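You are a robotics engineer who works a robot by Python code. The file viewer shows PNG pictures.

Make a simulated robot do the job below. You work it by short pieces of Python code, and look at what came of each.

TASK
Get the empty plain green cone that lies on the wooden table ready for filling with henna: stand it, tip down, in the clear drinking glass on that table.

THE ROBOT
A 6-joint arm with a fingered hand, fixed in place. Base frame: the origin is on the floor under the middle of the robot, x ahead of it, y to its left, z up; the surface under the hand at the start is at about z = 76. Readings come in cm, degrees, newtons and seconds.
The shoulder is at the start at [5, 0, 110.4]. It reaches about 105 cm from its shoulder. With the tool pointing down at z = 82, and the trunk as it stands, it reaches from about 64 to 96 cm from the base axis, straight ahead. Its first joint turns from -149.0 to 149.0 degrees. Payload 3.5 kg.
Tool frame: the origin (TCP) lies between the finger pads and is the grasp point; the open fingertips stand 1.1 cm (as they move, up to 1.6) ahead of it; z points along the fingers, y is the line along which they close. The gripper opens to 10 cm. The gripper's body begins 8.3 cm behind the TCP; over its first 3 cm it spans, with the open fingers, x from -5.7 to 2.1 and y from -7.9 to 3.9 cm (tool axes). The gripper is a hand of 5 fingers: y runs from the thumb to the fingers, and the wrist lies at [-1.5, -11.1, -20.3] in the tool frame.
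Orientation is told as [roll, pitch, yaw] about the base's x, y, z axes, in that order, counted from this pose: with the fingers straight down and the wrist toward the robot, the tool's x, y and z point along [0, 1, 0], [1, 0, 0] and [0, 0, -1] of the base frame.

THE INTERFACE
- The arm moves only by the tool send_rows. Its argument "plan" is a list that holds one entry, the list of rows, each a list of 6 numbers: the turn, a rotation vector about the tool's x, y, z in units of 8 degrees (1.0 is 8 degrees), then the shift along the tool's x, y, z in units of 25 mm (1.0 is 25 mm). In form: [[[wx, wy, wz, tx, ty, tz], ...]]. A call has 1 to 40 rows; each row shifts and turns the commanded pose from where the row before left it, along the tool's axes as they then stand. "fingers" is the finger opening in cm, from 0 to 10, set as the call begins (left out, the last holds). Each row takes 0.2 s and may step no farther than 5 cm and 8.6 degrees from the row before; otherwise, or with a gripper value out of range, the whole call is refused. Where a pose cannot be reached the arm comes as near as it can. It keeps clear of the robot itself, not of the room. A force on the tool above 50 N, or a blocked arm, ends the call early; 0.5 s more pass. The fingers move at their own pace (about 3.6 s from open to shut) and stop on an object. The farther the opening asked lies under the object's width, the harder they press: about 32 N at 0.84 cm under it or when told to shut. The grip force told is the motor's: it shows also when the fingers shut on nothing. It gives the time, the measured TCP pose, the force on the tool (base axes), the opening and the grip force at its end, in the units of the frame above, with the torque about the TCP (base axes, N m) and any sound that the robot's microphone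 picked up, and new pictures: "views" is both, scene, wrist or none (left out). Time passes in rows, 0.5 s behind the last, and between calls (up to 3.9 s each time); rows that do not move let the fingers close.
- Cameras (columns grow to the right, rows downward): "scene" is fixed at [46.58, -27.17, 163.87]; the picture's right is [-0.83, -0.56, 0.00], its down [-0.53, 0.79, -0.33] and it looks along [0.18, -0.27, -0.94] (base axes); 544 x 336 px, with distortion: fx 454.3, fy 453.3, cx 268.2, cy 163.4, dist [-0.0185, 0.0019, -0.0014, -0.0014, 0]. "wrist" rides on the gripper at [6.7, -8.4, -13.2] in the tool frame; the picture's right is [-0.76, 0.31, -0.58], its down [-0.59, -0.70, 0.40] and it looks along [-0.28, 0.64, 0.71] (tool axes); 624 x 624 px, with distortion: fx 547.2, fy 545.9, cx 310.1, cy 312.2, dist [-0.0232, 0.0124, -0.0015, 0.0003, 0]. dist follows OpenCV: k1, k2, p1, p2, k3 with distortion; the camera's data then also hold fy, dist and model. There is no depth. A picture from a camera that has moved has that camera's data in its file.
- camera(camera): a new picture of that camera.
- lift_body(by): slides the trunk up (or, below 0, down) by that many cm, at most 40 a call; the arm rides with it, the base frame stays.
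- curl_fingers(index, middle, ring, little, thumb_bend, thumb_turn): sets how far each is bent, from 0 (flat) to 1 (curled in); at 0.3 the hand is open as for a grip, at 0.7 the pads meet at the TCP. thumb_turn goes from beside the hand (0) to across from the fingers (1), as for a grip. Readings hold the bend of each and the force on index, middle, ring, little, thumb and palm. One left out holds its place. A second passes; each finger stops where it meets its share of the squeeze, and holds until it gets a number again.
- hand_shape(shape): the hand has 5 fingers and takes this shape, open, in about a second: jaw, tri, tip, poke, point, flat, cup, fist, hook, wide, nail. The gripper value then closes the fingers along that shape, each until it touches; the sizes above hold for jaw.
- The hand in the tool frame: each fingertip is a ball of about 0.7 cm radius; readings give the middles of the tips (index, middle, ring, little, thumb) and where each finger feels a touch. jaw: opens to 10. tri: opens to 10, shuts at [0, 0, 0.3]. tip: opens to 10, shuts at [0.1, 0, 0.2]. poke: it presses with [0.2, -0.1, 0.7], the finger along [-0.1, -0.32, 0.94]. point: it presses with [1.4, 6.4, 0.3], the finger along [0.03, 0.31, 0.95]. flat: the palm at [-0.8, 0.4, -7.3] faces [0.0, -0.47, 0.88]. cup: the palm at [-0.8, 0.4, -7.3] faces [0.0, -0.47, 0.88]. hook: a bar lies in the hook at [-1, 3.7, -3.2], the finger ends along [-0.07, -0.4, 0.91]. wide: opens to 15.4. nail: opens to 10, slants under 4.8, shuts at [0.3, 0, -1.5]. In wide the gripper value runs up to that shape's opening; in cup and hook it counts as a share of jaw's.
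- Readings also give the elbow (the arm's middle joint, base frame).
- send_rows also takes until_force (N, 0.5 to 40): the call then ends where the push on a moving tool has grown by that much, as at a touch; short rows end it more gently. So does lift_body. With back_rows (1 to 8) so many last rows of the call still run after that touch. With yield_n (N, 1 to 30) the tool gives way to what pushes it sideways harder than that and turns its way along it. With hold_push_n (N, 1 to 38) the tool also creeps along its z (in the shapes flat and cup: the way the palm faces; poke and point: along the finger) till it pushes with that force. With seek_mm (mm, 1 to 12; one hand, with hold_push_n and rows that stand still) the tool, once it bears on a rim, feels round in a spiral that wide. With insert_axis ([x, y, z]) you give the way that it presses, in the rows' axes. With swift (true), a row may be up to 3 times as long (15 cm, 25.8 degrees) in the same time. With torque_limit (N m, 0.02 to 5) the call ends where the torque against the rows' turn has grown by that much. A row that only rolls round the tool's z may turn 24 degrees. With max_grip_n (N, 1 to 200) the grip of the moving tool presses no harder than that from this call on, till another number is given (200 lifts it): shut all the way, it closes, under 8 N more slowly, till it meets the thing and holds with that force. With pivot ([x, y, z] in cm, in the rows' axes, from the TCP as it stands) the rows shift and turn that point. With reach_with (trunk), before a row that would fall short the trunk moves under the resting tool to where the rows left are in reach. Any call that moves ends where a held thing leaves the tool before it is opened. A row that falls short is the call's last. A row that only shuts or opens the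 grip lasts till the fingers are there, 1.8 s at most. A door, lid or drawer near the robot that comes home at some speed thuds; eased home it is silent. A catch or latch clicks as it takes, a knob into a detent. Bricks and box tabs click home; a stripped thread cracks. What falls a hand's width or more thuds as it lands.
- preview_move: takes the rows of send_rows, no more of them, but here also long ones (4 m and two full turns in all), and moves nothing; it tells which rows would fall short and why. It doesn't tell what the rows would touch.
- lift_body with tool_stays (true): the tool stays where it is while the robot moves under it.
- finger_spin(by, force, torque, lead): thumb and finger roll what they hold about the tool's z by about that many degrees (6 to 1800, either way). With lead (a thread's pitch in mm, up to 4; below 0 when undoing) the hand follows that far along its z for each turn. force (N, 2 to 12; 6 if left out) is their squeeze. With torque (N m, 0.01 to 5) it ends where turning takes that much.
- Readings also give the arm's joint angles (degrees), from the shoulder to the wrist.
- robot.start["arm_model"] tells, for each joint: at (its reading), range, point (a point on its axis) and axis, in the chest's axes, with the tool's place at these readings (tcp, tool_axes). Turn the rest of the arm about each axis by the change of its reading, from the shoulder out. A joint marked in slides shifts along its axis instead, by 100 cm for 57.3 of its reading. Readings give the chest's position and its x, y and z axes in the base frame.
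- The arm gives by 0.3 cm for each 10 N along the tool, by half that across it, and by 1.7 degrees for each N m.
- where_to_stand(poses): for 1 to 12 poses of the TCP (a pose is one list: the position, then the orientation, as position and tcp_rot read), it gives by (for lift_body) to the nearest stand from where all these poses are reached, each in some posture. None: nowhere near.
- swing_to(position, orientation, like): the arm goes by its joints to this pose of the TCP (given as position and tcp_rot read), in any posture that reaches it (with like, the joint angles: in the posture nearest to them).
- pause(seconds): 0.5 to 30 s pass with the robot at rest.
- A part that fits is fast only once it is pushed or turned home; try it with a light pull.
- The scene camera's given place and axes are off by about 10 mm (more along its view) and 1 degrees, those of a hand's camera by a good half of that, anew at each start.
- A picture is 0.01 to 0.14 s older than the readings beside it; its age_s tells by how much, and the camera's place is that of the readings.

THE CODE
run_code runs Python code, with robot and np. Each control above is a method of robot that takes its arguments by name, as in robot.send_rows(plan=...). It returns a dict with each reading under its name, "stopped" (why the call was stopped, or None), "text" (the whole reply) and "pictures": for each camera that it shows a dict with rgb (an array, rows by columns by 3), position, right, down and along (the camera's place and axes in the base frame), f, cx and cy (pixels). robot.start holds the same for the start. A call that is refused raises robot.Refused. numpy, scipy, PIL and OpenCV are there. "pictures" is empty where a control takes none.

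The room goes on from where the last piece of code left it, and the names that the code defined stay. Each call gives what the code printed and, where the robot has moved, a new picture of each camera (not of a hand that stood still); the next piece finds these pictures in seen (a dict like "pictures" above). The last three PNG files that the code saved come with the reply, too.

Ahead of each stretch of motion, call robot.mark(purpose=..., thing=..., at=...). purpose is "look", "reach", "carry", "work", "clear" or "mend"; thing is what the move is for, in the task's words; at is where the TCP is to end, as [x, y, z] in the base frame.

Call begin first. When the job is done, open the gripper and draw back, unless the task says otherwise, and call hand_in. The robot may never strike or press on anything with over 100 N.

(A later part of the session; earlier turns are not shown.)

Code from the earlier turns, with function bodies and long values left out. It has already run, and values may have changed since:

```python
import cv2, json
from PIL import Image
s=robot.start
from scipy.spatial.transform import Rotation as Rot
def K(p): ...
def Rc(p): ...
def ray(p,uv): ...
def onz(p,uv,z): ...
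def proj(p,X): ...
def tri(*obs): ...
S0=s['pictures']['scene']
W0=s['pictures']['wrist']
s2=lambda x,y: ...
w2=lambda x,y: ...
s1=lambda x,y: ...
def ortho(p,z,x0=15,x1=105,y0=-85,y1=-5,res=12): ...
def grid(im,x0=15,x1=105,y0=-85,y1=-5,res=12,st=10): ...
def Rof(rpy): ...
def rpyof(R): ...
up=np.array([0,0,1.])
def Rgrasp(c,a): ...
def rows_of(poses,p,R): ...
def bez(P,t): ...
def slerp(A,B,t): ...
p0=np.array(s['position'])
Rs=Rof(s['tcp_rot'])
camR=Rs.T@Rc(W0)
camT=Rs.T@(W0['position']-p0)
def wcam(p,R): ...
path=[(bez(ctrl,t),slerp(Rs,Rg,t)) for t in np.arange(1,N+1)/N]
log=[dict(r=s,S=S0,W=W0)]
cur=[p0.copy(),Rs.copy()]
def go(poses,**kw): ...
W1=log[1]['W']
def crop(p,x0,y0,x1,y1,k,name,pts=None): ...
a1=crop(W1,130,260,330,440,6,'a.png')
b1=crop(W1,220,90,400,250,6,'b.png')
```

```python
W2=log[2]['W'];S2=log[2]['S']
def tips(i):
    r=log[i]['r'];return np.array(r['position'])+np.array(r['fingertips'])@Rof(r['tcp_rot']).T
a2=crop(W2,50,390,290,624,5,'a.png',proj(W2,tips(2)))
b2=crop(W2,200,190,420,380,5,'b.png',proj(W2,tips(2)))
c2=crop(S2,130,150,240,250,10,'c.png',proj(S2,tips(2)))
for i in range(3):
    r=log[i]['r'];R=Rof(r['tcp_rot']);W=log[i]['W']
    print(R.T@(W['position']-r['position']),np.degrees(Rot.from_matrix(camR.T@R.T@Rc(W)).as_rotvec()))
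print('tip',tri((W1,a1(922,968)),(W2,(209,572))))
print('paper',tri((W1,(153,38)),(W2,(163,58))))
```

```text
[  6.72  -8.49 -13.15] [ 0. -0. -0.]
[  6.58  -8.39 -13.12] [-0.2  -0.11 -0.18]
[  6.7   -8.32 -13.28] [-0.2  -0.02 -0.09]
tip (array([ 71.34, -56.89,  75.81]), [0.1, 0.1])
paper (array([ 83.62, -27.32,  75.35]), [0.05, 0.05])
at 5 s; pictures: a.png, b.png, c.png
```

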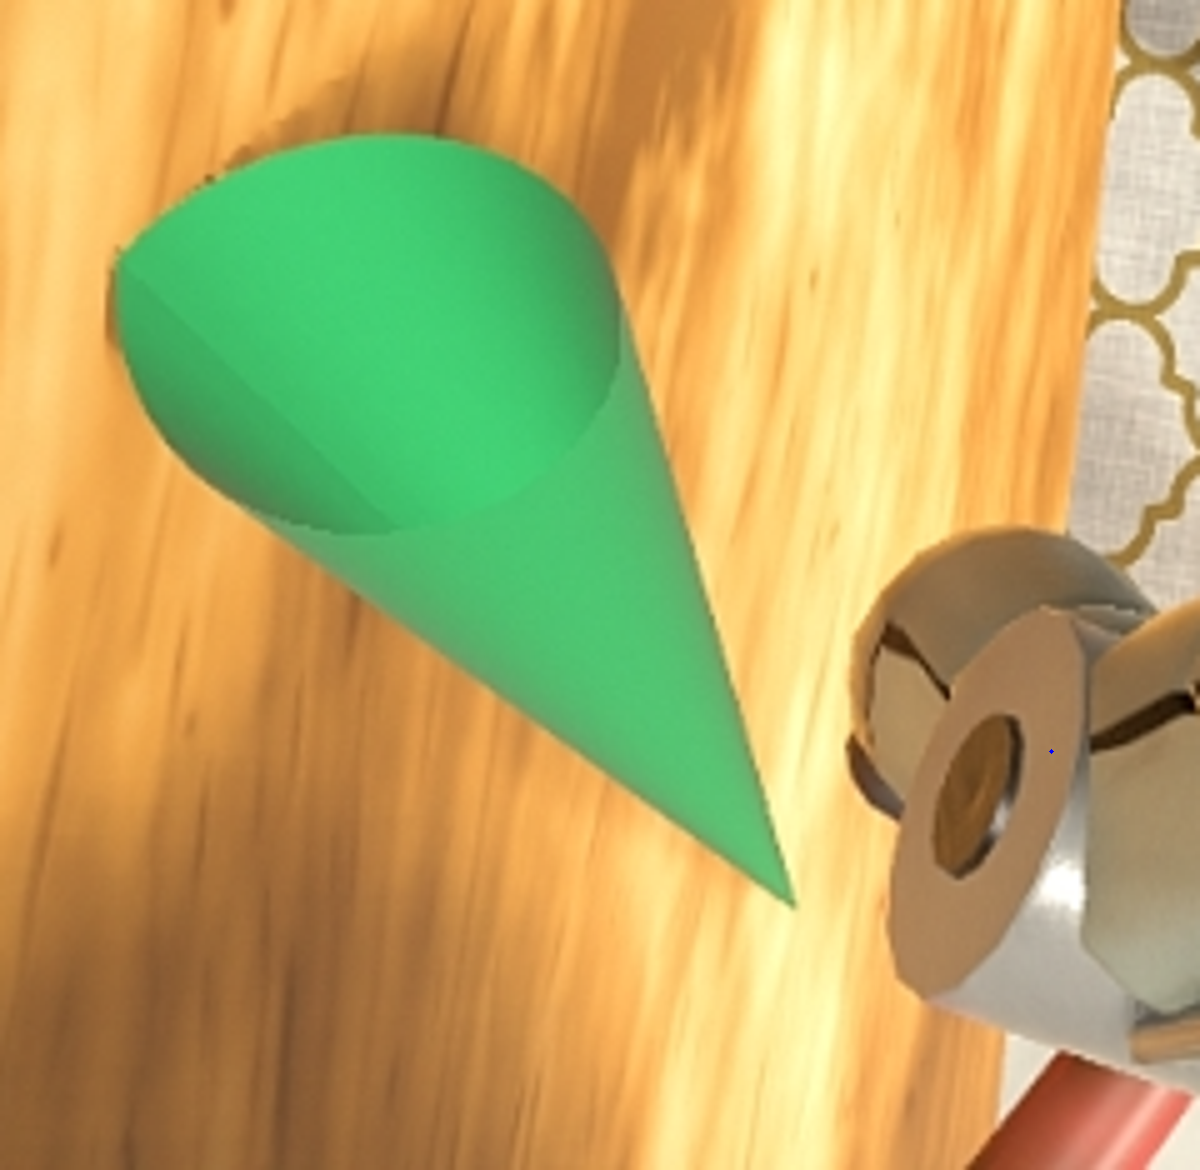

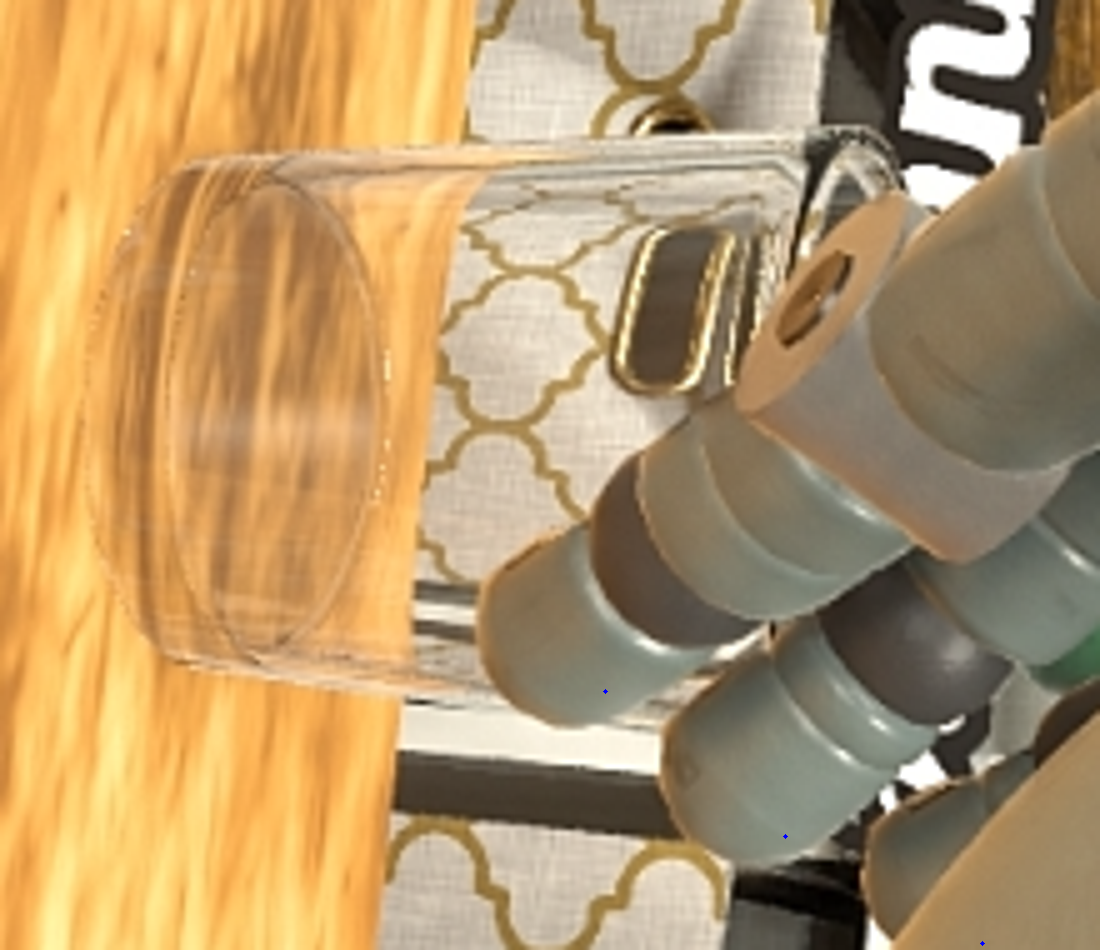

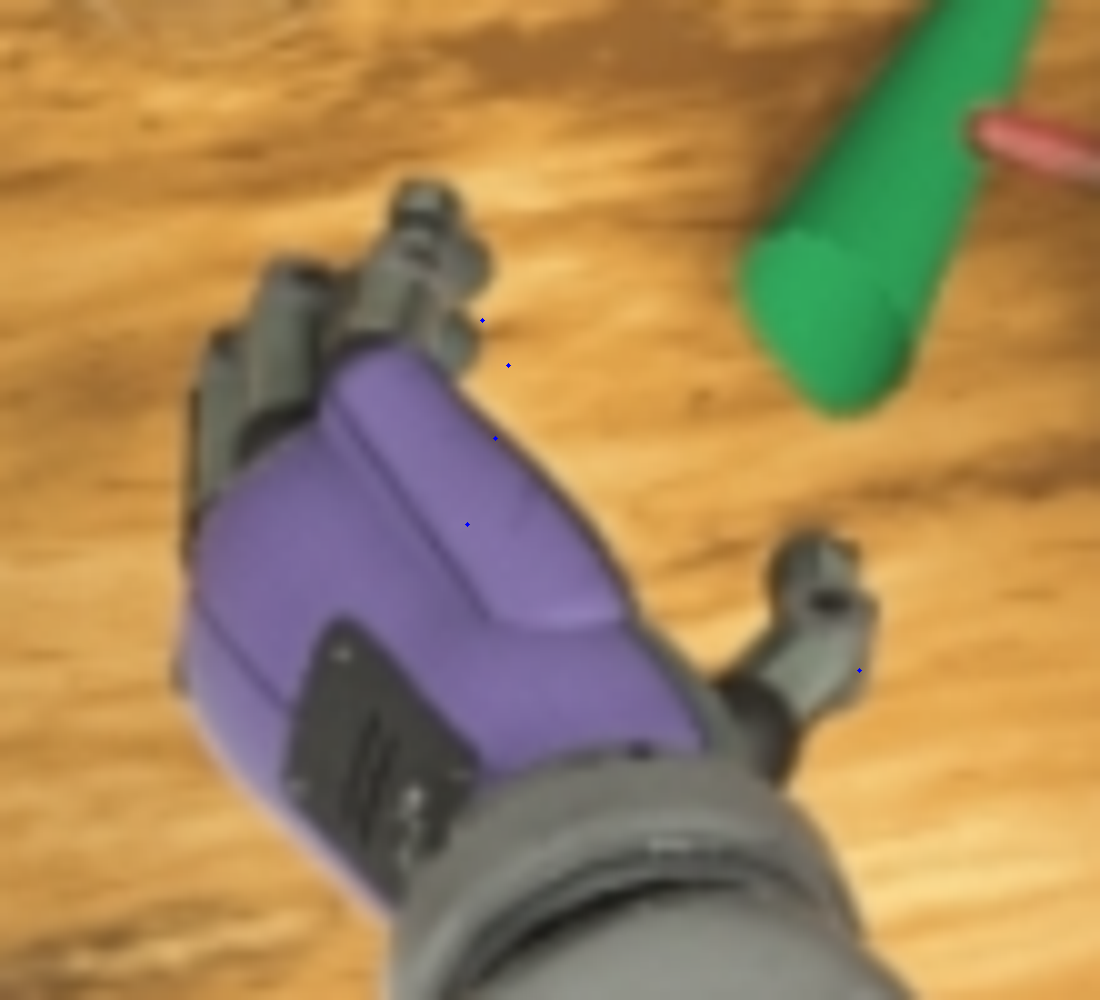

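```python
from scipy.optimize import least_squares
from scipy.ndimage import gaussian_filter as gf
box=dict(x0=28,x1=100,y0=-66,y1=-18,res=10)
def maskimg(p,polys_bad,poly_ok):
    m=np.zeros(p['rgb'].shape[:2],np.uint8);cv2.fillPoly(m,[np.array(poly_ok,np.int32)],255)
    for q in polys_bad: cv2.fillPoly(m,[np.array(q,np.int32)],0)
    g=p['rgb'].astype(int);gr=((g[...,1]>g[...,0]+10)|(g[...,2]>g[...,0]-15)).astype(np.uint8)
    m[cv2.dilate(gr,np.ones((5,5),np.uint8))>0]=0
    return m
mS=maskimg(S0,[[(115,100),(160,100),(170,155),(135,160)],[(225,155),(255,160),(260,125),(330,110),(420,165),(480,215),(470,258),(400,258),(360,235),(300,230),(250,185),(225,170)]],[(0,143),(262,86),(400,200),(500,250),(520,335),(0,335)])
mW0=maskimg(W0,[[(245,0),(245,40),(275,70),(255,125),(275,130),(290,70),(320,60),(300,0)]],[(0,0),(292,0),(375,215),(300,140),(230,122),(170,140),(122,230),(135,320),(200,390),(180,420),(120,410),(70,470),(70,540),(0,600)])
mW1=maskimg(W1,[[(232,150),(305,120),(315,225),(255,235)],[(285,330),(305,340),(255,430),(222,425)]],[(0,0),(283,0),(300,290),(322,330),(330,470),(300,455),(240,420),(120,430),(40,490),(0,560)])
mW2=maskimg(W2,[[(213,215),(300,212),(285,335),(215,328)]],[(0,0),(310,0),(262,490),(215,520),(225,600),(240,623),(0,623)])
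Savg=dict(S0);
def adj(p,x,R=np.eye(3)):
    d=dict(p);M=Rc(p);d['position']=p['position']+M@x[3:6];M=M@Rot.from_rotvec(np.radians(x[:3])).as_matrix()
    d.update(right=M[:,0],down=M[:,1],along=M[:,2]);return d
def prep(p,m,z):
    o=ortho(p,z,**box).astype(float);q=dict(p);q['rgb']=m;mm=ortho(q,z,**box)>250
    g=o[...,1]+o[...,2]*.5;w=mm.astype(float)
    h=gf(g*w,1.6)/(gf(w,1.6)+1e-6)-gf(g*w,8)/(gf(w,8)+1e-6);return (h*w).astype('f4'),mm
def match(A,B,z,sr,h=24,th=.75):
    (a,ma),(b,mb)=prep(*A,z),prep(*B,z);out=[]
    for r_ in range(h+sr,a.shape[0]-h-sr,16):
        for c_ in range(h+sr,a.shape[1]-h-sr,16):
            if ma[r_-h:r_+h,c_-h:c_+h].mean()<.97 or mb[r_-h:r_+h,c_-h:c_+h].mean()<.97: continue
            R_=cv2.matchTemplate(b[r_-h-sr:r_+h+sr,c_-h-sr:c_+h+sr],a[r_-h:r_+h,c_-h:c_+h],cv2.TM_CCOEFF_NORMED)
            i,j=np.unravel_index(R_.argmax(),R_.shape)
            if R_[i,j]<th or min(i,j)==0 or max(i,j)==2*sr: continue
            g=np.array([R_[i+1,j]-R_[i-1,j],R_[i,j+1]-R_[i,j-1]])/2
            hx=(R_[i+1,j+1]+R_[i-1,j-1]-R_[i+1,j-1]-R_[i-1,j+1])/4
            H=np.array([[R_[i+1,j]+R_[i-1,j]-2*R_[i,j],hx],[hx,R_[i,j+1]+R_[i,j-1]-2*R_[i,j]]]);d=np.clip(-np.linalg.solve(H,g),-1,1)
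            f=lambda r,c:[box['x1']-r/10,box['y1']-c/10,z]
            out.append((proj(A[0],f(r_,c_))[0],proj(B[0],f(r_+i+d[0]-sr,c_+j+d[1]-sr))[0]))
    return out
raw=[W0,W1,W2,S0];masks=[mW0,mW1,mW2,mS]
def cams(x): return [adj(adj(raw[i],x[13+6*i:19+6*i]),x[:6]) for i in range(3)]+[adj(S0,x[6:12])]
ftW=[(2,0,b2(566,636)),(2,1,b2(750,773)),(1,0,a1(1133,275)),(1,1,(354,333)),(0,0,(335,275)),(0,1,(364,304))]
ftS=[(2,4,c2(813,570)),(2,3,c2(425,212)),(0,0,(370+190/7,140+405/7))]
pts3=[[(1,a1(922,968)),(2,a2(797,910)),(3,s2(1021,200))],[(1,(153,38)),(2,(163,58)),(3,s1(344,611))],[(0,w2(162,517)),(1,a1(89,210)),(2,a2(118,260))],[(0,w2(600,314)),(1,a1(968,490)),(3,s2(905,513))]]
def res(x,M):
    C=cams(x);z=x[12];e=[x[:3]/.5,x[3:6]/.5,x[6:9]/1,x[9:12]/1.2,[(z-76)/2]]
    for i in range(3): e+=[x[13+6*i:16+6*i]/.12,x[16+6*i:19+6*i]/.07]
    for (i,j),ms in M.items():
        if not ms: continue
        w=min(1,np.sqrt(15/len(ms)))
        for a,b in ms: e.append((onz(C[i],a,z)-onz(C[j],b,z))[:2]/.08*w)
    for i,k,uv in ftW: e.append((proj(C[i],tips(i)[k])[0]-uv)/3.5)
    for i,k,uv in ftS: e.append((proj(C[3],tips(i)[k])[0]-uv)/1.2)
    for o in pts3:
        X,_=tri(*[(C[i],uv) for i,uv in o])
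        for i,uv in o: e.append((proj(C[i],X)[0]-uv)/1.)
    return np.concatenate(e)
x=np.zeros(31);x[12]=75.5
x=least_squares(res,x,args=({},)).x;x[12]=75.3;print(x[:13])
for sr in (12,5):
    C=cams(x);M={(i,j):match((C[i],masks[i]),(C[j],masks[j]),x[12],sr) for i in range(4) for j in range(i+1,4)}
    print({k:len(v) for k,v in M.items()})
    M={k:v[::max(1,len(v)//30)] for k,v in M.items()}
    o=least_squares(res,x,args=(M,),loss='soft_l1');x=o.x;print(x[:13],np.sqrt(np.mean(o.fun**2)))
print(np.sqrt(np.diag(np.linalg.inv(o.jac.T@o.jac)))[:13]);print(x[13:]);print(o.fun[-42:])
C=cams(x);XB=x.copy()
for o_ in pts3: print(tri(*[(C[i],uv) for i,uv in o_]))
```

```text
[ 0.24 -0.26 -0.47  0.4   0.42  0.14 -0.91  0.44 -0.35  0.09  0.44  0.64
 75.3 ]
{(0, 1): 50, (0, 2): 31, (0, 3): 105, (1, 2): 111, (1, 3): 136, (2, 3): 116}
[ 0.21 -0.07 -0.42  0.33  0.42  0.18 -0.66  0.6  -0.34 -0.16  0.7   0.4
 76.11] 0.22698879017030998
{(0, 1): 47, (0, 2): 30, (0, 3): 98, (1, 2): 107, (1, 3): 139, (2, 3): 116}
[ 0.21 -0.09 -0.38  0.33  0.42  0.17 -0.75  0.56 -0.32 -0.11  0.58  0.41
 76.11] 0.185494399240325
[0.16 0.15 0.14 0.09 0.09 0.2  0.4  0.37 0.19 0.54 0.55 0.27 0.12]
[-0.01  0.02 -0.04  0.03  0.    0.01  0.03 -0.07 -0.01 -0.04 -0.05 -0.04
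 -0.01  0.04  0.03  0.01  0.06  0.03]
[-0.42 -0.23 -0.53  0.51  0.92 -0.63 -0.34  0.04  0.71  0.14  0.72 -0.51
  0.18  0.53  0.94  0.76 -0.25 -0.46  0.19 -0.03  0.01 -0.51  0.16  0.09
 -0.09 -0.43 -0.21  0.37 -0.   -0.02 -0.23  0.09  0.21  0.04  0.23 -0.1
 -0.26  0.1   0.37  0.43 -0.14  0.04]
(array([ 71.19, -56.91,  76.3 ]), [0.02, 0.03, 0.04])
(array([ 81.93, -27.57,  76.59]), [0.03, 0.02, 0.01])
(array([ 67.74, -40.4 ,  76.13]), [0.02, 0.02, 0.01])
(array([ 65.81, -44.55,  86.55]), [0.02, 0.03, 0.02])
at 5 s; pictures: none, as the robot has not moved
```

```python
sil=[(2,a2(628,310)),(2,a2(712,610)),(2,a2(270,528)),(2,a2(500,697)),(2,a2(700,842)),(1,a1(510,212)),(1,a1(770,690)),(1,a1(170,338)),(1,a1(450,570)),(1,a1(715,790))]
def conef(q):
    A=q[:3];az,el,ha=np.radians(q[3:]);ax=np.array([np.cos(el)*np.cos(az),np.cos(el)*np.sin(az),np.sin(el)]);return A,ax,ha
def rc(q):
    A,ax,ha=conef(q);e=[]
    for i,uv in sil+[(3,s2(735,598)),(3,s2(850,670))]:
        o,d=ray(C[i],uv);n=np.cross(A-o,d);L=np.linalg.norm(n);n/=L;e.append((abs(n@ax)-np.sin(ha))*L/(.02 if i<3 else .15))
    e+=list((A-[71.19,-56.91,76.3])/.25);return e
q=least_squares(rc,[71.2,-57,76.2,100,7,7]);print(q.x,q.fun);A,ax,ha=conef(q.x)
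def circ(c,r,n=60): t=np.linspace(0,2*np.pi,n,endpoint=False);return np.array(c)+r*np.stack([np.cos(t),np.sin(t),0*t],1)
def fitc(obs,g):
    f=lambda q:[np.linalg.norm(onz(C[i],uv,q[2])[:2]-q[:2])-q[3] for i,uv in obs]
    o=least_squares(f,g);print(o.x,o.fun);return o.x
rim=fitc([(1,b1(*u)) for u in [(690,137),(624,230),(645,450),(720,640),(840,715),(914,560),(880,360),(790,200)]]+[(3,s2(*u)) for u in [(128,240),(270,367),(420,235),(360,120),(165,140),(380,315),(165,325)]],[85,-42,85,4])
bot=fitc([(2,b2(*u)) for u in [(168,410),(387,400),(275,183),(255,648),(200,240),(350,560)]]+[(1,b1(*u)) for u in [(155,500),(428,640),(398,520),(230,375),(350,808),(230,720)]],[85,-42,77,3])
bowl=fitc([(3,s1(*u)) for u in [(769,500),(1075,515),(920,366),(925,657),(815,620),(1030,405)]]+[(0,u) for u in [(228,129),(160,195),(310,361),(200,303)]]+[(1,u) for u in [(228,427),(130,490),(76,610)]],[54,-52,84,9.5])
for L in (11,12,13,14,15,16): print(L,A+L*ax,L*np.tan(ha))
for i,uv in [(2,a2(620,330)),(2,a2(520,480)),(2,a2(350,535)),(2,a2(400,133))]:
    o,d=ray(C[i],uv);w=o-A;c2_=np.cos(ha)**2
    t=np.roots([(d@ax)**2-c2_,2*((d@ax)*(w@ax)-c2_*(d@w)),(w@ax)**2-c2_*(w@w)]).real
    print([(round((w+tt*d)@ax,2),o+tt*d) for tt in t])
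crop(C[2],200,190,420,380,5,'b.png',proj(C[2],np.vstack([circ(rim[:3],rim[3]),circ([rim[0],rim[1],76.1],3.3)])))
```

```text
[ 71.13 -56.77  76.36 100.37   7.17   7.09] [ 0.9   0.3  -0.39  0.34  0.71 -0.46 -0.61  0.51 -0.32 -0.8  -0.11 -0.32
 -0.22  0.55  0.26]
[ 84.64 -41.96  85.27   3.9 ] [ 0.01 -0.01 -0.07  0.16 -0.08 -0.04  0.1  -0.04 -0.07  0.06  0.02 -0.11
  0.15  0.01 -0.1 ]
[ 84.75 -41.91  77.24   3.22] [-0.    0.14 -0.1   0.04  0.12 -0.1   0.05 -0.03 -0.   -0.06  0.04 -0.1 ]
[ 54.   -52.56  83.37   9.52] [-0.05 -0.1  -0.15 -0.04  0.31  0.18 -0.04 -0.07  0.05  0.05  0.03 -0.02
 -0.15]
11 [ 69.17 -46.04  77.74] 1.3677543000109182
12 [ 68.99 -45.06  77.86] 1.4920956000119108
13 [ 68.81 -44.08  77.99] 1.6164369000129033
14 [ 68.63 -43.11  78.11] 1.740778200013896
15 [ 68.46 -42.13  78.24] 1.8651195000148886
16 [ 68.28 -41.16  78.36] 1.989460800015881
[(np.float64(13.47), array([ 70.17, -43.47,  78.89])), (np.float64(15.14), array([ 69.2 , -42.07,  79.97]))]
[(np.float64(10.43), array([ 70.06, -46.32,  76.67])), (np.float64(15.43), array([ 67.51, -42.08,  79.96]))]
[(np.float64(12.47), array([ 68.04, -44.6 ,  76.64])), (np.float64(15.7), array([ 66.52, -41.86,  78.94]))]
[(np.float64(15.9), array([ 70.  , -40.83,  77.45])), (np.float64(21.0), array([ 66.75, -36.71,  81.48]))]
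at 5 s; pictures: b.png
```

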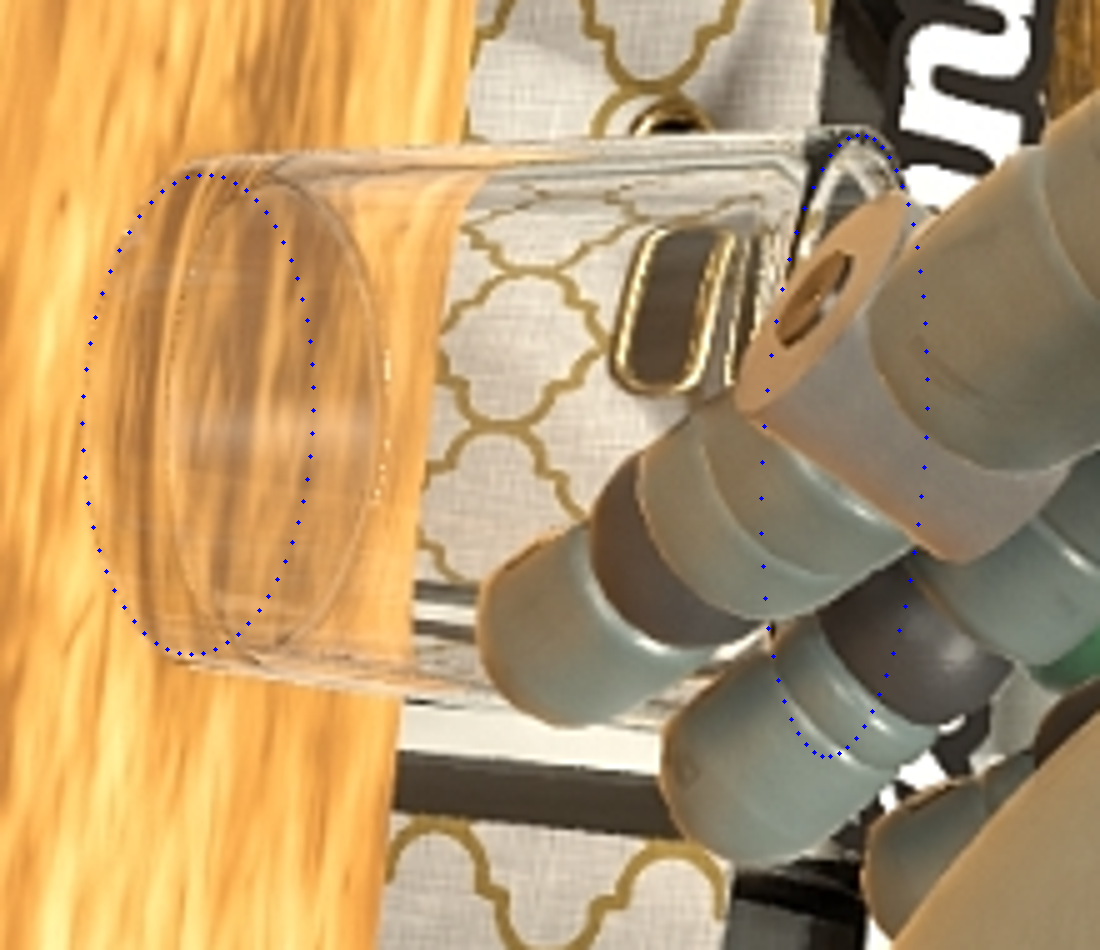

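```python
Rg=Rgrasp(-ax,46);G=A+12.9*ax;G[2]=77.97;print(G,Rg.T@(np.array([65.8,-44.55,86.55])-G))
robot.mark(purpose='reach',thing='empty plain green cone',at=[float(v) for v in G])
pa,Ra=cur[0].copy(),cur[1].copy()
near=G-2.5*Rg[:,2]
ts=[.15,.33,.52,.7,.86,1]
r=go([(bez([pa,G-9*Rg[:,2],near],t),slerp(Ra,Rg,min(1,t*1.4))) for t in ts],fingers=5.6)
```

```text
[ 68.83 -44.18  77.97] [-6.04 -3.05 -6.09]
t: 6.3
position: [68.62, -42.49, 79.88]
tcp_rot: [-46.1, -0.1, 10.3]
contact_force: [-0.1, -0.7, -0.7]
moment: [-0.04, -0.01, -0.01]
gripper_width: 5.66
grasp_force: 0.0
shape: jaw
bend: [0.48, 0.48, 0.48, 0.48, 0.47, 1.0]
finger forces: [0.0, 0.0, 0.1, 0.1, 0.0, 0.0]
fingertips: [[0.68, 3.52, 0.39], [-1.14, 3.58, 0.4], [-2.77, 3.44, 0.1], [-4.29, 3.75, -1.38], [-0.01, -3.5, 0.17]]
joint angles: [31.9, 75.4, 0.0, 7.4, -3.6, -19.1, -55.6]
elbow: [46.73, -25.78, 97.75]
joints allow a turn about the tool's z of: [0.0, -150.0]
trunk travel left (down, up): [-59.9, 11.1]
chest position: [0.11, 0.02, 110.24]
chest axes: [[1.0, 0.0, -0.0006], [0.0, 1.0, 0.0001], [0.0006, -0.0001, 1.0]]
at 6 s; pictures: scene, wrist
```

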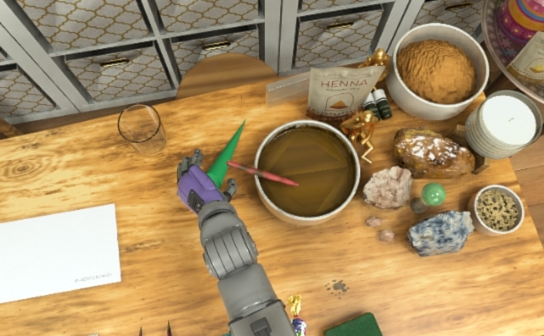

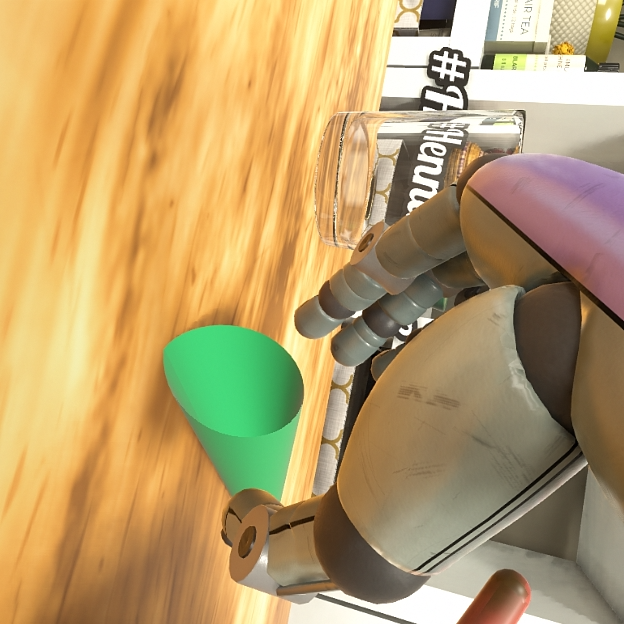

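```python
def WC(i): return adj(log[i]['W'],XB[:6])
def SC(i): return adj(log[i]['S'],XB[6:12])
def conepts(A,ax,Ls=(2,5,8,11,13,15.3)):
    u=np.cross(ax,[1,.1,0]);u/=np.linalg.norm(u);v=np.cross(ax,u);t=np.linspace(0,2*np.pi,40)[:,None]
    return np.vstack([A+L*ax+L*np.tan(ha)*(np.cos(t)*u+np.sin(t)*v) for L in Ls])
W3=WC(3)
crop(W3,140,90,560,624,3,'a.png',proj(W3,np.vstack([conepts(A,ax),circ(rim[:3],rim[3]),circ(bot[:3],bot[3]),tips(3),[[65.81,-44.55,86.55]]])))
```

```text
at 6 s; pictures: a.png
```

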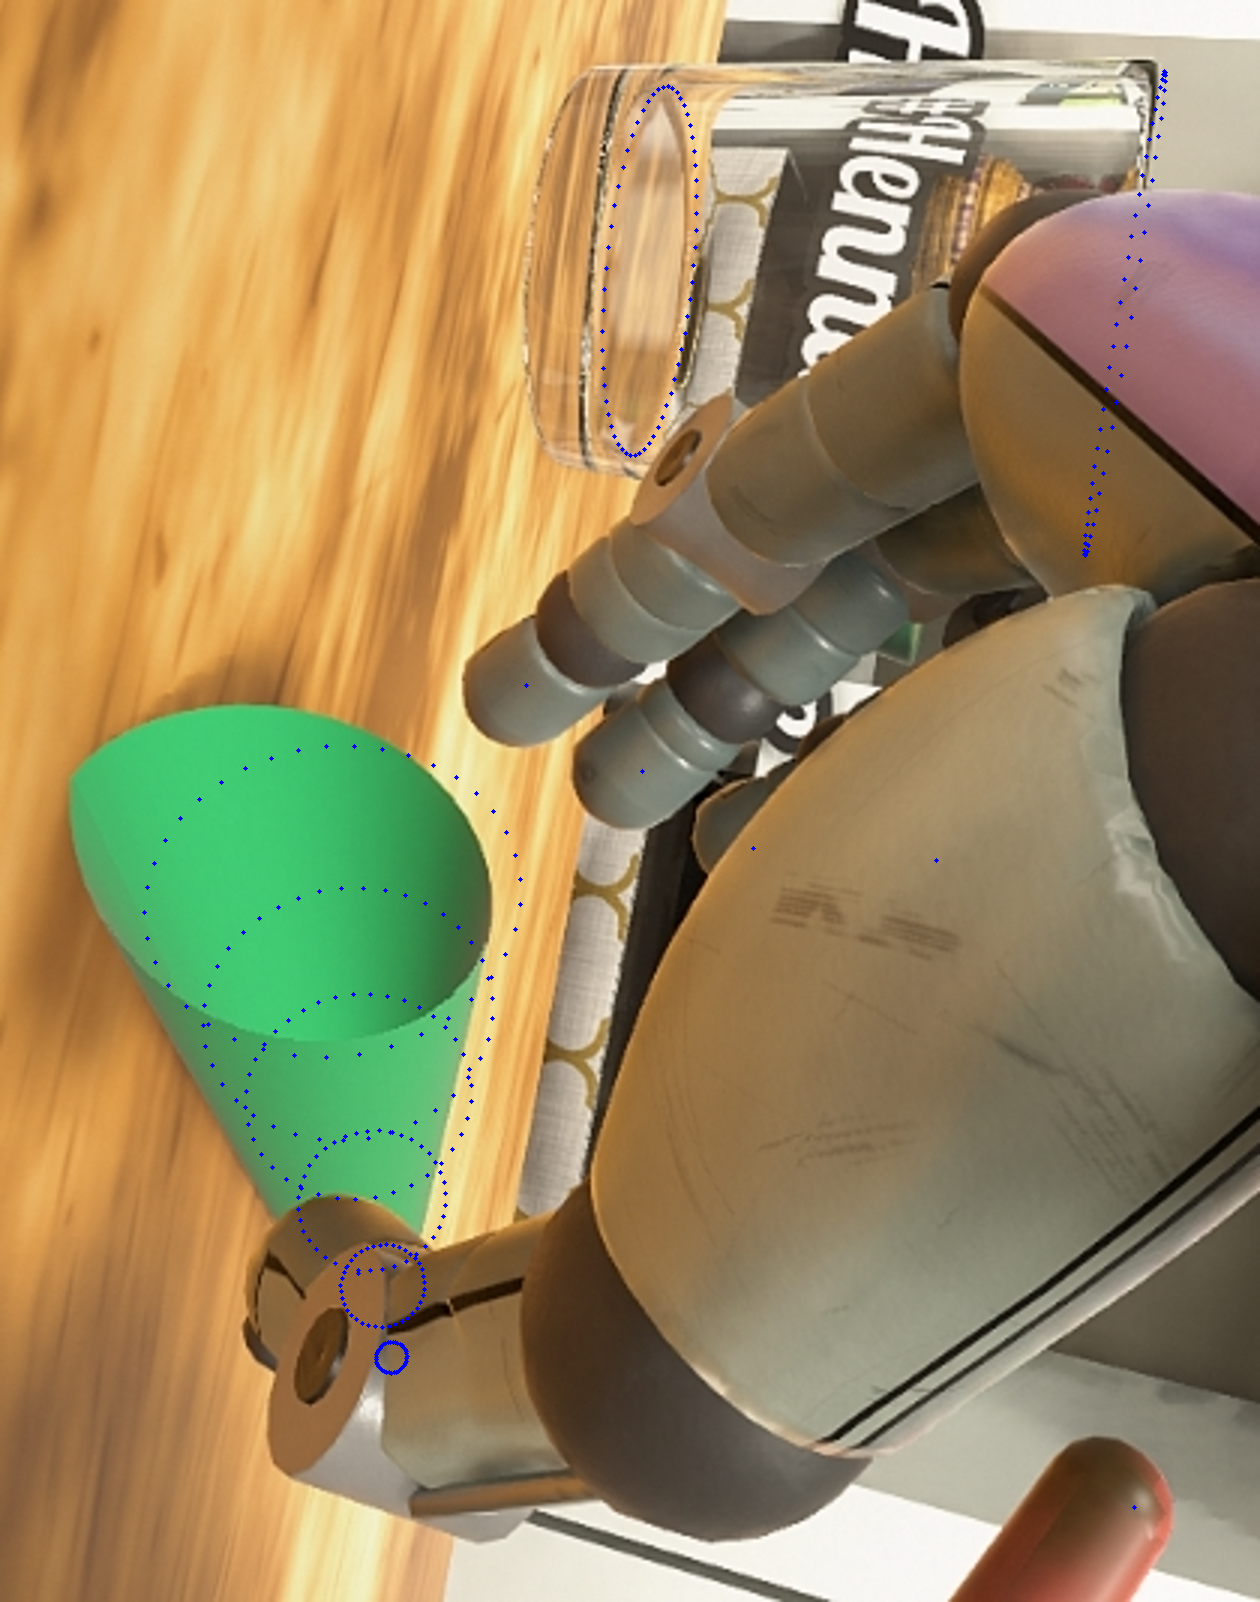

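```python
G[2]=77.75
robot.mark(purpose='reach',thing='empty plain green cone',at=[float(v) for v in G])
pa=cur[0].copy()
r=go([(pa+(G-pa)*t,Rg) for t in (.4,.75,1)],fingers=4.8,until_force=4)
if not r['stopped']:
    r=go([(G,Rg)]*6,fingers=2.0,max_grip_n=4)
```

```text
t: 7.8
position: [68.78, -44.19, 77.94]
tcp_rot: [-46.1, -0.1, 10.2]
contact_force: [0.1, 0.0, 0.0]
moment: [-0.01, 0.03, -0.01]
gripper_width: 4.83
grasp_force: 0.1
shape: jaw
bend: [0.51, 0.5, 0.51, 0.51, 0.51, 1.0]
finger forces: [0.1, 0.0, 0.0, 0.0, 0.0, 0.1]
fingertips: [[0.55, 2.98, 0.45], [-1.11, 3.14, 0.36], [-2.69, 3.21, 0.06], [-4.32, 3.3, -1.36], [-0.03, -3.26, 0.29]]
joint angles: [33.1, 73.9, 0.0, 8.3, -0.6, -17.5, -59.1]
elbow: [47.3, -27.43, 96.01]
joints allow a turn about the tool's z of: [0.0, -150.0]
trunk travel left (down, up): [-59.9, 11.1]
chest position: [0.12, 0.02, 110.24]
chest axes: [[1.0, 0.0, -0.0007], [0.0, 1.0, 0.0002], [0.0007, -0.0002, 1.0]]
t: 9.8
position: [68.77, -44.18, 77.93]
tcp_rot: [-46.1, -0.1, 10.3]
contact_force: [0.1, -0.3, -0.1]
mean force: [0.09, 0.16, -0.13]
moment: [-0.01, 0.01, 0.0]
gripper_width: 2.84
grasp_force: 4.0
shape: jaw
bend: [0.59, 0.6, 0.65, 0.65, 0.57, 1.0]
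finger forces: [3.2, 0.7, 0.0, 0.1, 4.1, 0.0]
fingertips: [[0.62, 2.02, 0.37], [-1.11, 2.02, 0.42], [-2.65, 1.35, 0.08], [-4.33, 1.66, -1.12], [0.03, -2.48, 0.28]]
touch: [[0.57, 1.59, -0.06], [-0.96, 1.36, 0.43], -, -, [0.01, -1.9, 0.18]]
joint angles: [33.1, 73.9, 0.0, 8.3, -0.6, -17.5, -59.1]
elbow: [47.3, -27.43, 96.01]
joints allow a turn about the tool's z of: [0.0, -150.0]
trunk travel left (down, up): [-59.9, 11.1]
chest position: [0.11, 0.02, 110.24]
chest axes: [[1.0, 0.0, -0.0007], [0.0, 1.0, 0.0002], [0.0007, -0.0002, 1.0]]
at 10 s; pictures: scene, wrist
```

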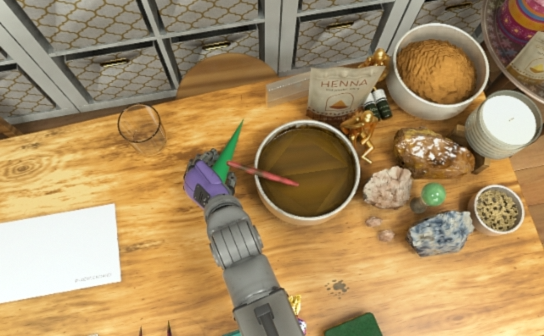

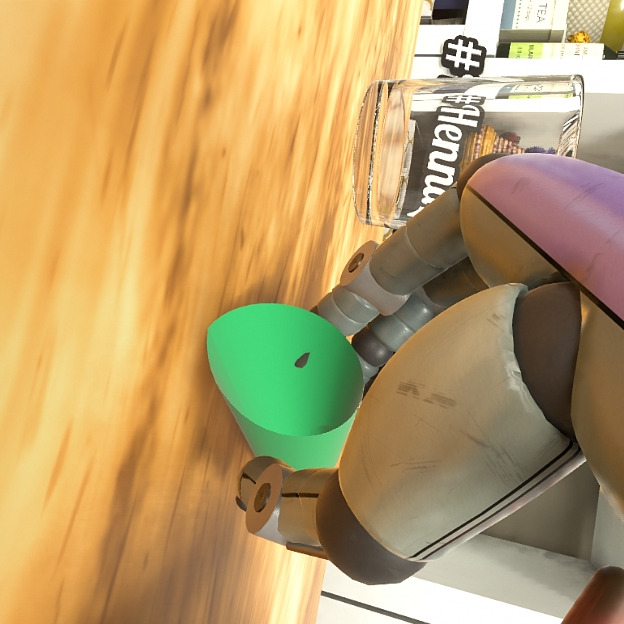

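```python
am=s['arm_model'];chest=np.array([0.1,0,110.25])
def fk(q):
    p=np.array(am['tcp'],float);R=np.array(am['tool_axes']).T
    for j in range(6,-1,-1):
        a=np.array(am['axis'][j]);d=np.radians(q[j]-am['at'][j])
        if not a.any(): continue
        if am['slides'][j]: p=p+a*d*100
        else:
            Q=Rot.from_rotvec(a*d).as_matrix();o=np.array(am['point'][j]);p=o+Q@(p-o);R=Q@R
    return p+chest,R
def ik(p,R,q0):
    def f(q):
        a,B=fk(q);return np.r_[a-p,np.degrees(Rot.from_matrix(B.T@R).as_rotvec()),1e-3*(q-q0)]
    return least_squares(f,np.array(q0,float)).x
qg=np.array(r['joint angles']);print(fk(qg)[0])
S5=SC(5);d5=crop(S5,170,105,270,215,10,'a.png',proj(S5,[[71.19,-56.91,76.3]]))
tipS=onz(S5,(243.3,118.7),76.3);print(tipS)
tipT=Rg.T@(np.array([tipS[0],tipS[1],76.15])-G);gT=np.array([0,-.2,0]);uT=(gT-tipT)/np.linalg.norm(gT-tipT);print(tipT,uT)
gc=np.array([84.7,-41.95,77.1])
def place(phi,yaw,th=19,off=.3):
    l=np.array([np.cos(np.radians(phi)),np.sin(np.radians(phi)),0]);u=np.cos(np.radians(th))*up+np.sin(np.radians(th))*l
    u0=Rg@uT;k=np.cross(u0,u);R=Rot.from_rotvec(u*np.radians(yaw)).as_matrix()@Rot.from_rotvec(k/np.linalg.norm(k)*np.arccos(u0@u)).as_matrix()@Rg
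    return gc-off*l-R@tipT,R
for phi in (20,60,100,140,180):
    for yaw in (-30,-45,-60,-75):
        p,R=place(phi,yaw);q=qg
        for t in np.linspace(0,1,8)[1:]: q=ik(G+(p-G)*t+up*12*np.sin(np.pi*t),slerp(Rg,R,t),q)
        print(phi,yaw,p,round(np.degrees(Rot.from_matrix(Rg.T@R).magnitude())),q.round(),proj(wcam(p,R),[gc]).round(),(p+R@camT).round())
```

```text
[ 68.8  -44.08  77.83]
[ 71.52 -56.55  76.3 ]
[-7.63  0.42 10.21] [ 0.6  -0.05 -0.8 ]
20 -30 [ 88.48 -40.75  89.12] 85 [ 31.  90.   0.  21.  16. -64.  10.] [[309. 544.]] [ 86. -37. 105.]
20 -45 [ 88.45 -40.78  89.13] 91 [ 29.  89.  -0.  20.   5. -57.  28.] [[308. 545.]] [ 86. -35. 105.]
20 -60 [ 88.41 -40.81  89.15] 98 [ 26.  89.   0.  19. -10. -54.  49.] [[307. 546.]] [ 87. -33. 104.]
20 -75 [ 88.36 -40.83  89.17] 106 [ 23.  88.   0.  18. -26. -56.  70.] [[307. 548.]] [ 89. -32. 104.]
60 -30 [ 86.8  -38.71  89.16] 75 [ 30.  89.  -0.  19.  18. -56.  -1.] [[307. 547.]] [ 81. -33. 104.]
60 -45 [ 86.77 -38.75  89.17] 81 [ 28.  88.  -0.  17.   7. -47.  18.] [[307. 548.]] [ 82. -31. 104.]
60 -60 [ 86.74 -38.78  89.19] 89 [ 26.  87.   0.  16. -11. -41.  42.] [[307. 550.]] [ 83. -29. 103.]
60 -75 [ 86.69 -38.8   89.2 ] 98 [ 23.  86.  -0.  15. -31. -42.  70.] [[307. 551.]] [ 84. -28. 102.]
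100 -30 [ 84.22 -38.21  89.19] 70 [ 33.  87.  -0.  17.  35. -52. -23.] [[307. 550.]] [ 75. -33. 103.]
100 -45 [ 84.2  -38.26  89.2 ] 77 [ 32.  86.   0.  15.  28. -40.  -8.] [[307. 551.]] [ 76. -32. 102.]
100 -60 [ 84.16 -38.3   89.21] 85 [ 29.  85.  -0.  13.  13. -29.  15.] [[308. 553.]] [ 76. -30. 102.]
100 -75 [ 84.12 -38.32  89.22] 95 [ 26.  83.   0.  12. -16. -24.  54.] [[309. 554.]] [ 78. -28. 101.]
140 -30 [ 81.94 -39.5   89.21] 73 [ 38.  85.  -0.  17.  53. -60. -43.] [[308. 553.]] [ 70. -38. 102.]
140 -45 [ 81.92 -39.55  89.22] 80 [ 37.  84.   0.  15.  54. -47. -34.] [[309. 554.]] [ 70. -36. 101.]
140 -60 [ 81.9  -39.59  89.22] 88 [ 36.  82.  -0.  13.  52. -34. -21.] [[311. 555.]] [ 71. -34. 101.]
140 -75 [ 81.86 -39.63  89.22] 98 [ 33.  81.   0.  11.  40. -21.   0.] [[312. 555.]] [ 72. -32. 101.]
180 -30 [ 81.04 -41.95  89.22] 84 [ 42.  83.   0.  20.  65. -72. -48.] [[311. 555.]] [ 69. -44. 101.]
180 -45 [ 81.03 -42.01  89.22] 89 [ 42.  82.   0.  17.  67. -61. -40.] [[313. 555.]] [ 68. -42. 101.]
180 -60 [ 81.01 -42.05  89.21] 96 [ 41.  81.  -0.  15.  67. -48. -30.] [[314. 555.]] [ 69. -40. 101.]
180 -75 [ 80.98 -42.09  89.2 ] 104 [ 39.  81.   0.  13.  63. -35. -17.] [[316. 554.]] [ 69. -38. 101.]
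at 10 s; pictures: a.png
```

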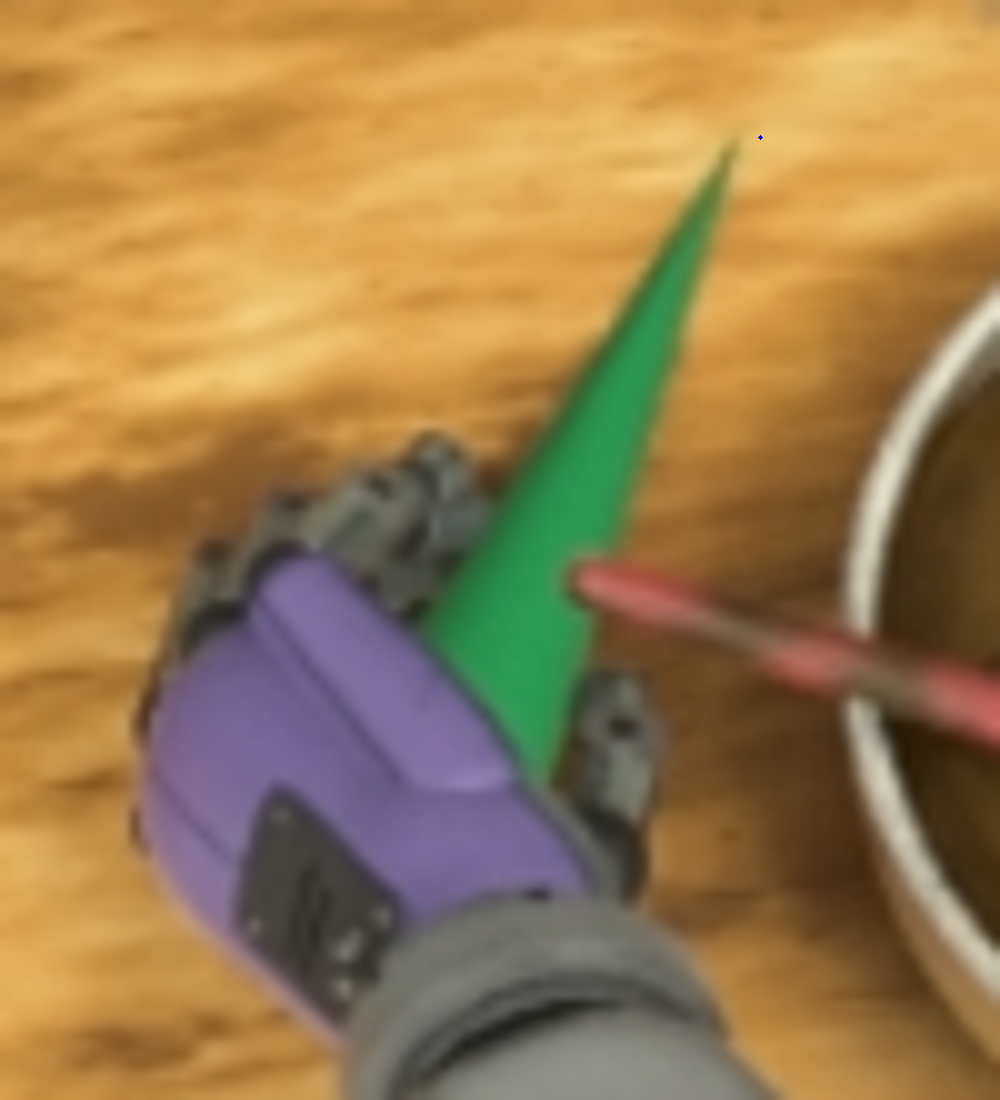

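```python
Pf,Rf=place(100,-45);above=Pf+up*10.6
ctrl=[G,G+np.array([4,9,10]),np.array([75,-37,102.5]),above]
N=20;sm=lambda t:(lambda u:u*u*(3-2*u))(np.clip(t,0,1))
tt=[.5*sm(t)+.5*t for t in np.arange(1,N+1)/N]
carry=[(bez(ctrl,t),slerp(Rg,Rf,sm((t-.08)/.92))) for t in tt]
q=qg;sp=np.array([65.8,-44.55,86.55])
hp=np.array([[0,-2.5,.3],[0,-4,-2],[0,-5,-5],[0,-6,-8],[-5,-3,-9.5],[-5,1,-7],[-4.3,1.7,-1.1],[-2.5,0,3.3],[-5,.2,6.6]])
for p,R in carry:
    q=ik(p,R,q);tp=p+R@tipT
    print(p,tp,round(np.linalg.norm(tp[:2]-gc[:2]),1),round(np.linalg.norm(p+hp@R.T-sp,axis=1).min(),1),q.round())
rows=np.array(rows_of(carry,*cur));print(np.linalg.norm(rows[:,:3],axis=1).max()*8,np.linalg.norm(rows[:,3:],axis=1).max()*2.5)
print(robot.preview_move(plan=[rows.tolist()])['text'])
```

```text
[ 69.17 -43.44  78.62] [ 71.86 -55.8   77.02] 18.9 4.5 [ 32.  75.   0.   8.  -2. -18. -57.]
[ 69.58 -42.58  79.72] [ 72.27 -54.95  78.12] 18.0 5.8 [ 32.  76.   0.   8.  -4. -19. -55.]
[ 70.04 -41.68  81.04] [ 72.72 -54.05  79.41] 17.0 5.4 [ 31.  77.   0.   8.  -6. -21. -52.]
[ 70.56 -40.79  82.56] [ 73.14 -53.14  80.73] 16.1 5.2 [ 30.  78.   0.   8.  -7. -23. -50.]
[ 71.12 -39.94  84.25] [ 73.51 -52.26  81.99] 15.2 5.5 [ 29.  80.   0.   8.  -7. -25. -47.]
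[ 71.71 -39.18  86.06] [ 73.83 -51.42  83.15] 14.4 6.0 [ 29.  82.   0.   8.  -6. -28. -45.]
[ 72.35 -38.53  87.95] [ 74.13 -50.58  84.16] 13.7 7.0 [ 28.  84.   0.   8.  -3. -31. -42.]
[ 73.04 -38.01  89.86] [ 74.43 -49.73  85.01] 12.9 8.1 [ 29.  87.  -0.   8.  -0. -34. -39.]
[ 73.77 -37.63  91.75] [ 74.78 -48.82  85.71] 12.1 8.7 [ 29.  89.   0.   8.   3. -37. -35.]
[ 74.56 -37.37  93.54] [ 75.24 -47.84  86.28] 11.1 9.4 [ 29.  91.   0.   9.   6. -40. -30.]
[ 75.42 -37.24  95.18] [ 75.85 -46.81  86.76] 10.1 10.4 [ 30.  92.   0.  10.  10. -43. -26.]
[ 76.33 -37.21  96.63] [ 76.62 -45.77  87.18] 8.9 11.5 [ 31.  93.   0.  10.  13. -45. -21.]
[ 77.31 -37.26  97.84] [ 77.54 -44.78  87.54] 7.7 12.7 [ 31.  94.   0.  11.  16. -46. -17.]
[ 78.33 -37.37  98.79] [ 78.58 -43.9   87.83] 6.4 13.9 [ 32.  95.   0.  11.  19. -47. -13.]
[ 79.39 -37.52  99.47] [ 79.71 -43.18  88.05] 5.1 15.1 [ 32.  95.   0.  12.  21. -48. -10.]
[ 80.46 -37.69  99.9 ] [ 80.86 -42.66  88.17] 3.9 16.3 [ 32.  95.   0.  13.  23. -48.  -7.]
[ 81.51 -37.86 100.1 ] [ 81.98 -42.34  88.17] 2.7 17.4 [ 32.  95.   0.  13.  24. -48.  -5.]
[ 82.52 -38.01 100.11] [ 83.04 -42.19  88.07] 1.7 18.3 [ 32.  95.   0.  14.  24. -48.  -4.]
[ 83.42 -38.15  99.99] [ 83.97 -42.18  87.9 ] 0.8 19.1 [ 32.  94.   0.  14.  25. -48.  -3.]
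[ 84.2  -38.26  99.8 ] [ 84.75 -42.25  87.7 ] 0.3 19.8 [ 32.  94.   0.  15.  25. -48.  -3.]
7.785726750247736 2.1001379648047993
every row is in reach
fingertips at the last pose, as now bent (base frame): [[86.1, -38.7, 100.1], [85.4, -40.0, 99.5], [84.0, -41.1, 99.0], [83.2, -42.8, 99.6], [82.1, -36.8, 99.2]]
at 10 s; pictures: scene, wrist
```

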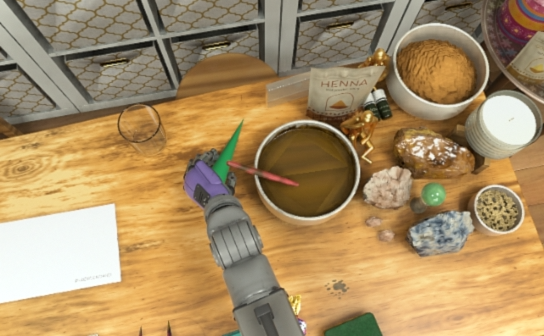

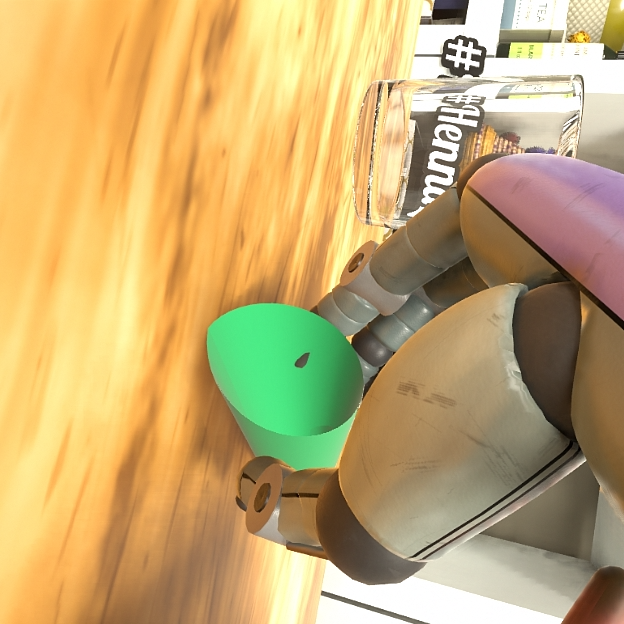

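```python
robot.mark(purpose='carry',thing='empty plain green cone, to the clear drinking glass',at=[float(v) for v in Pf])
r=go(carry)
tp=cur[0]+cur[1]@tipT;u=cur[1]@uT
crop(SC(-1),80,85,200,185,9,'a.png',proj(SC(-1),np.vstack([[tp],conepts(tp,u,(8,15.3)),circ(rim[:3],rim[3],20)])))
crop(WC(-1),150,280,450,624,3,'b.png',proj(WC(-1),np.vstack([[tp],conepts(tp,u,(8,15.3)),circ(rim[:3],rim[3])])))
```

```text
t: 14.3
position: [84.25, -38.14, 99.8]
tcp_rot: [22.8, -10.2, -32.2]
contact_force: [-0.4, -0.5, 0.7]
moment: [-0.02, 0.01, -0.04]
gripper_width: 2.77
grasp_force: 4.0
shape: jaw
bend: [0.59, 0.59, 0.65, 0.65, 0.57, 1.0]
finger forces: [3.8, 0.7, 0.0, 0.0, 4.6, 0.0]
fingertips: [[0.66, 2.08, 0.36], [-1.11, 2.02, 0.42], [-2.65, 1.35, 0.08], [-4.33, 1.66, -1.12], [0.08, -2.46, 0.36]]
touch: [[0.53, 1.69, -0.13], [-0.99, 1.4, 0.42], -, -, [0.06, -1.92, 0.24]]
joint angles: [31.8, 94.2, 0.0, 14.4, 24.5, -47.3, -2.7]
elbow: [58.52, -33.18, 115.14]
joints allow a turn about the tool's z of: [80.0, -60.0]
trunk travel left (down, up): [-59.9, 11.1]
chest position: [0.14, 0.01, 110.24]
chest axes: [[1.0, 0.0, -0.0009], [0.0, 1.0, 0.0003], [0.0009, -0.0003, 1.0]]
at 14 s; pictures: scene, wrist, a.png, b.png
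```

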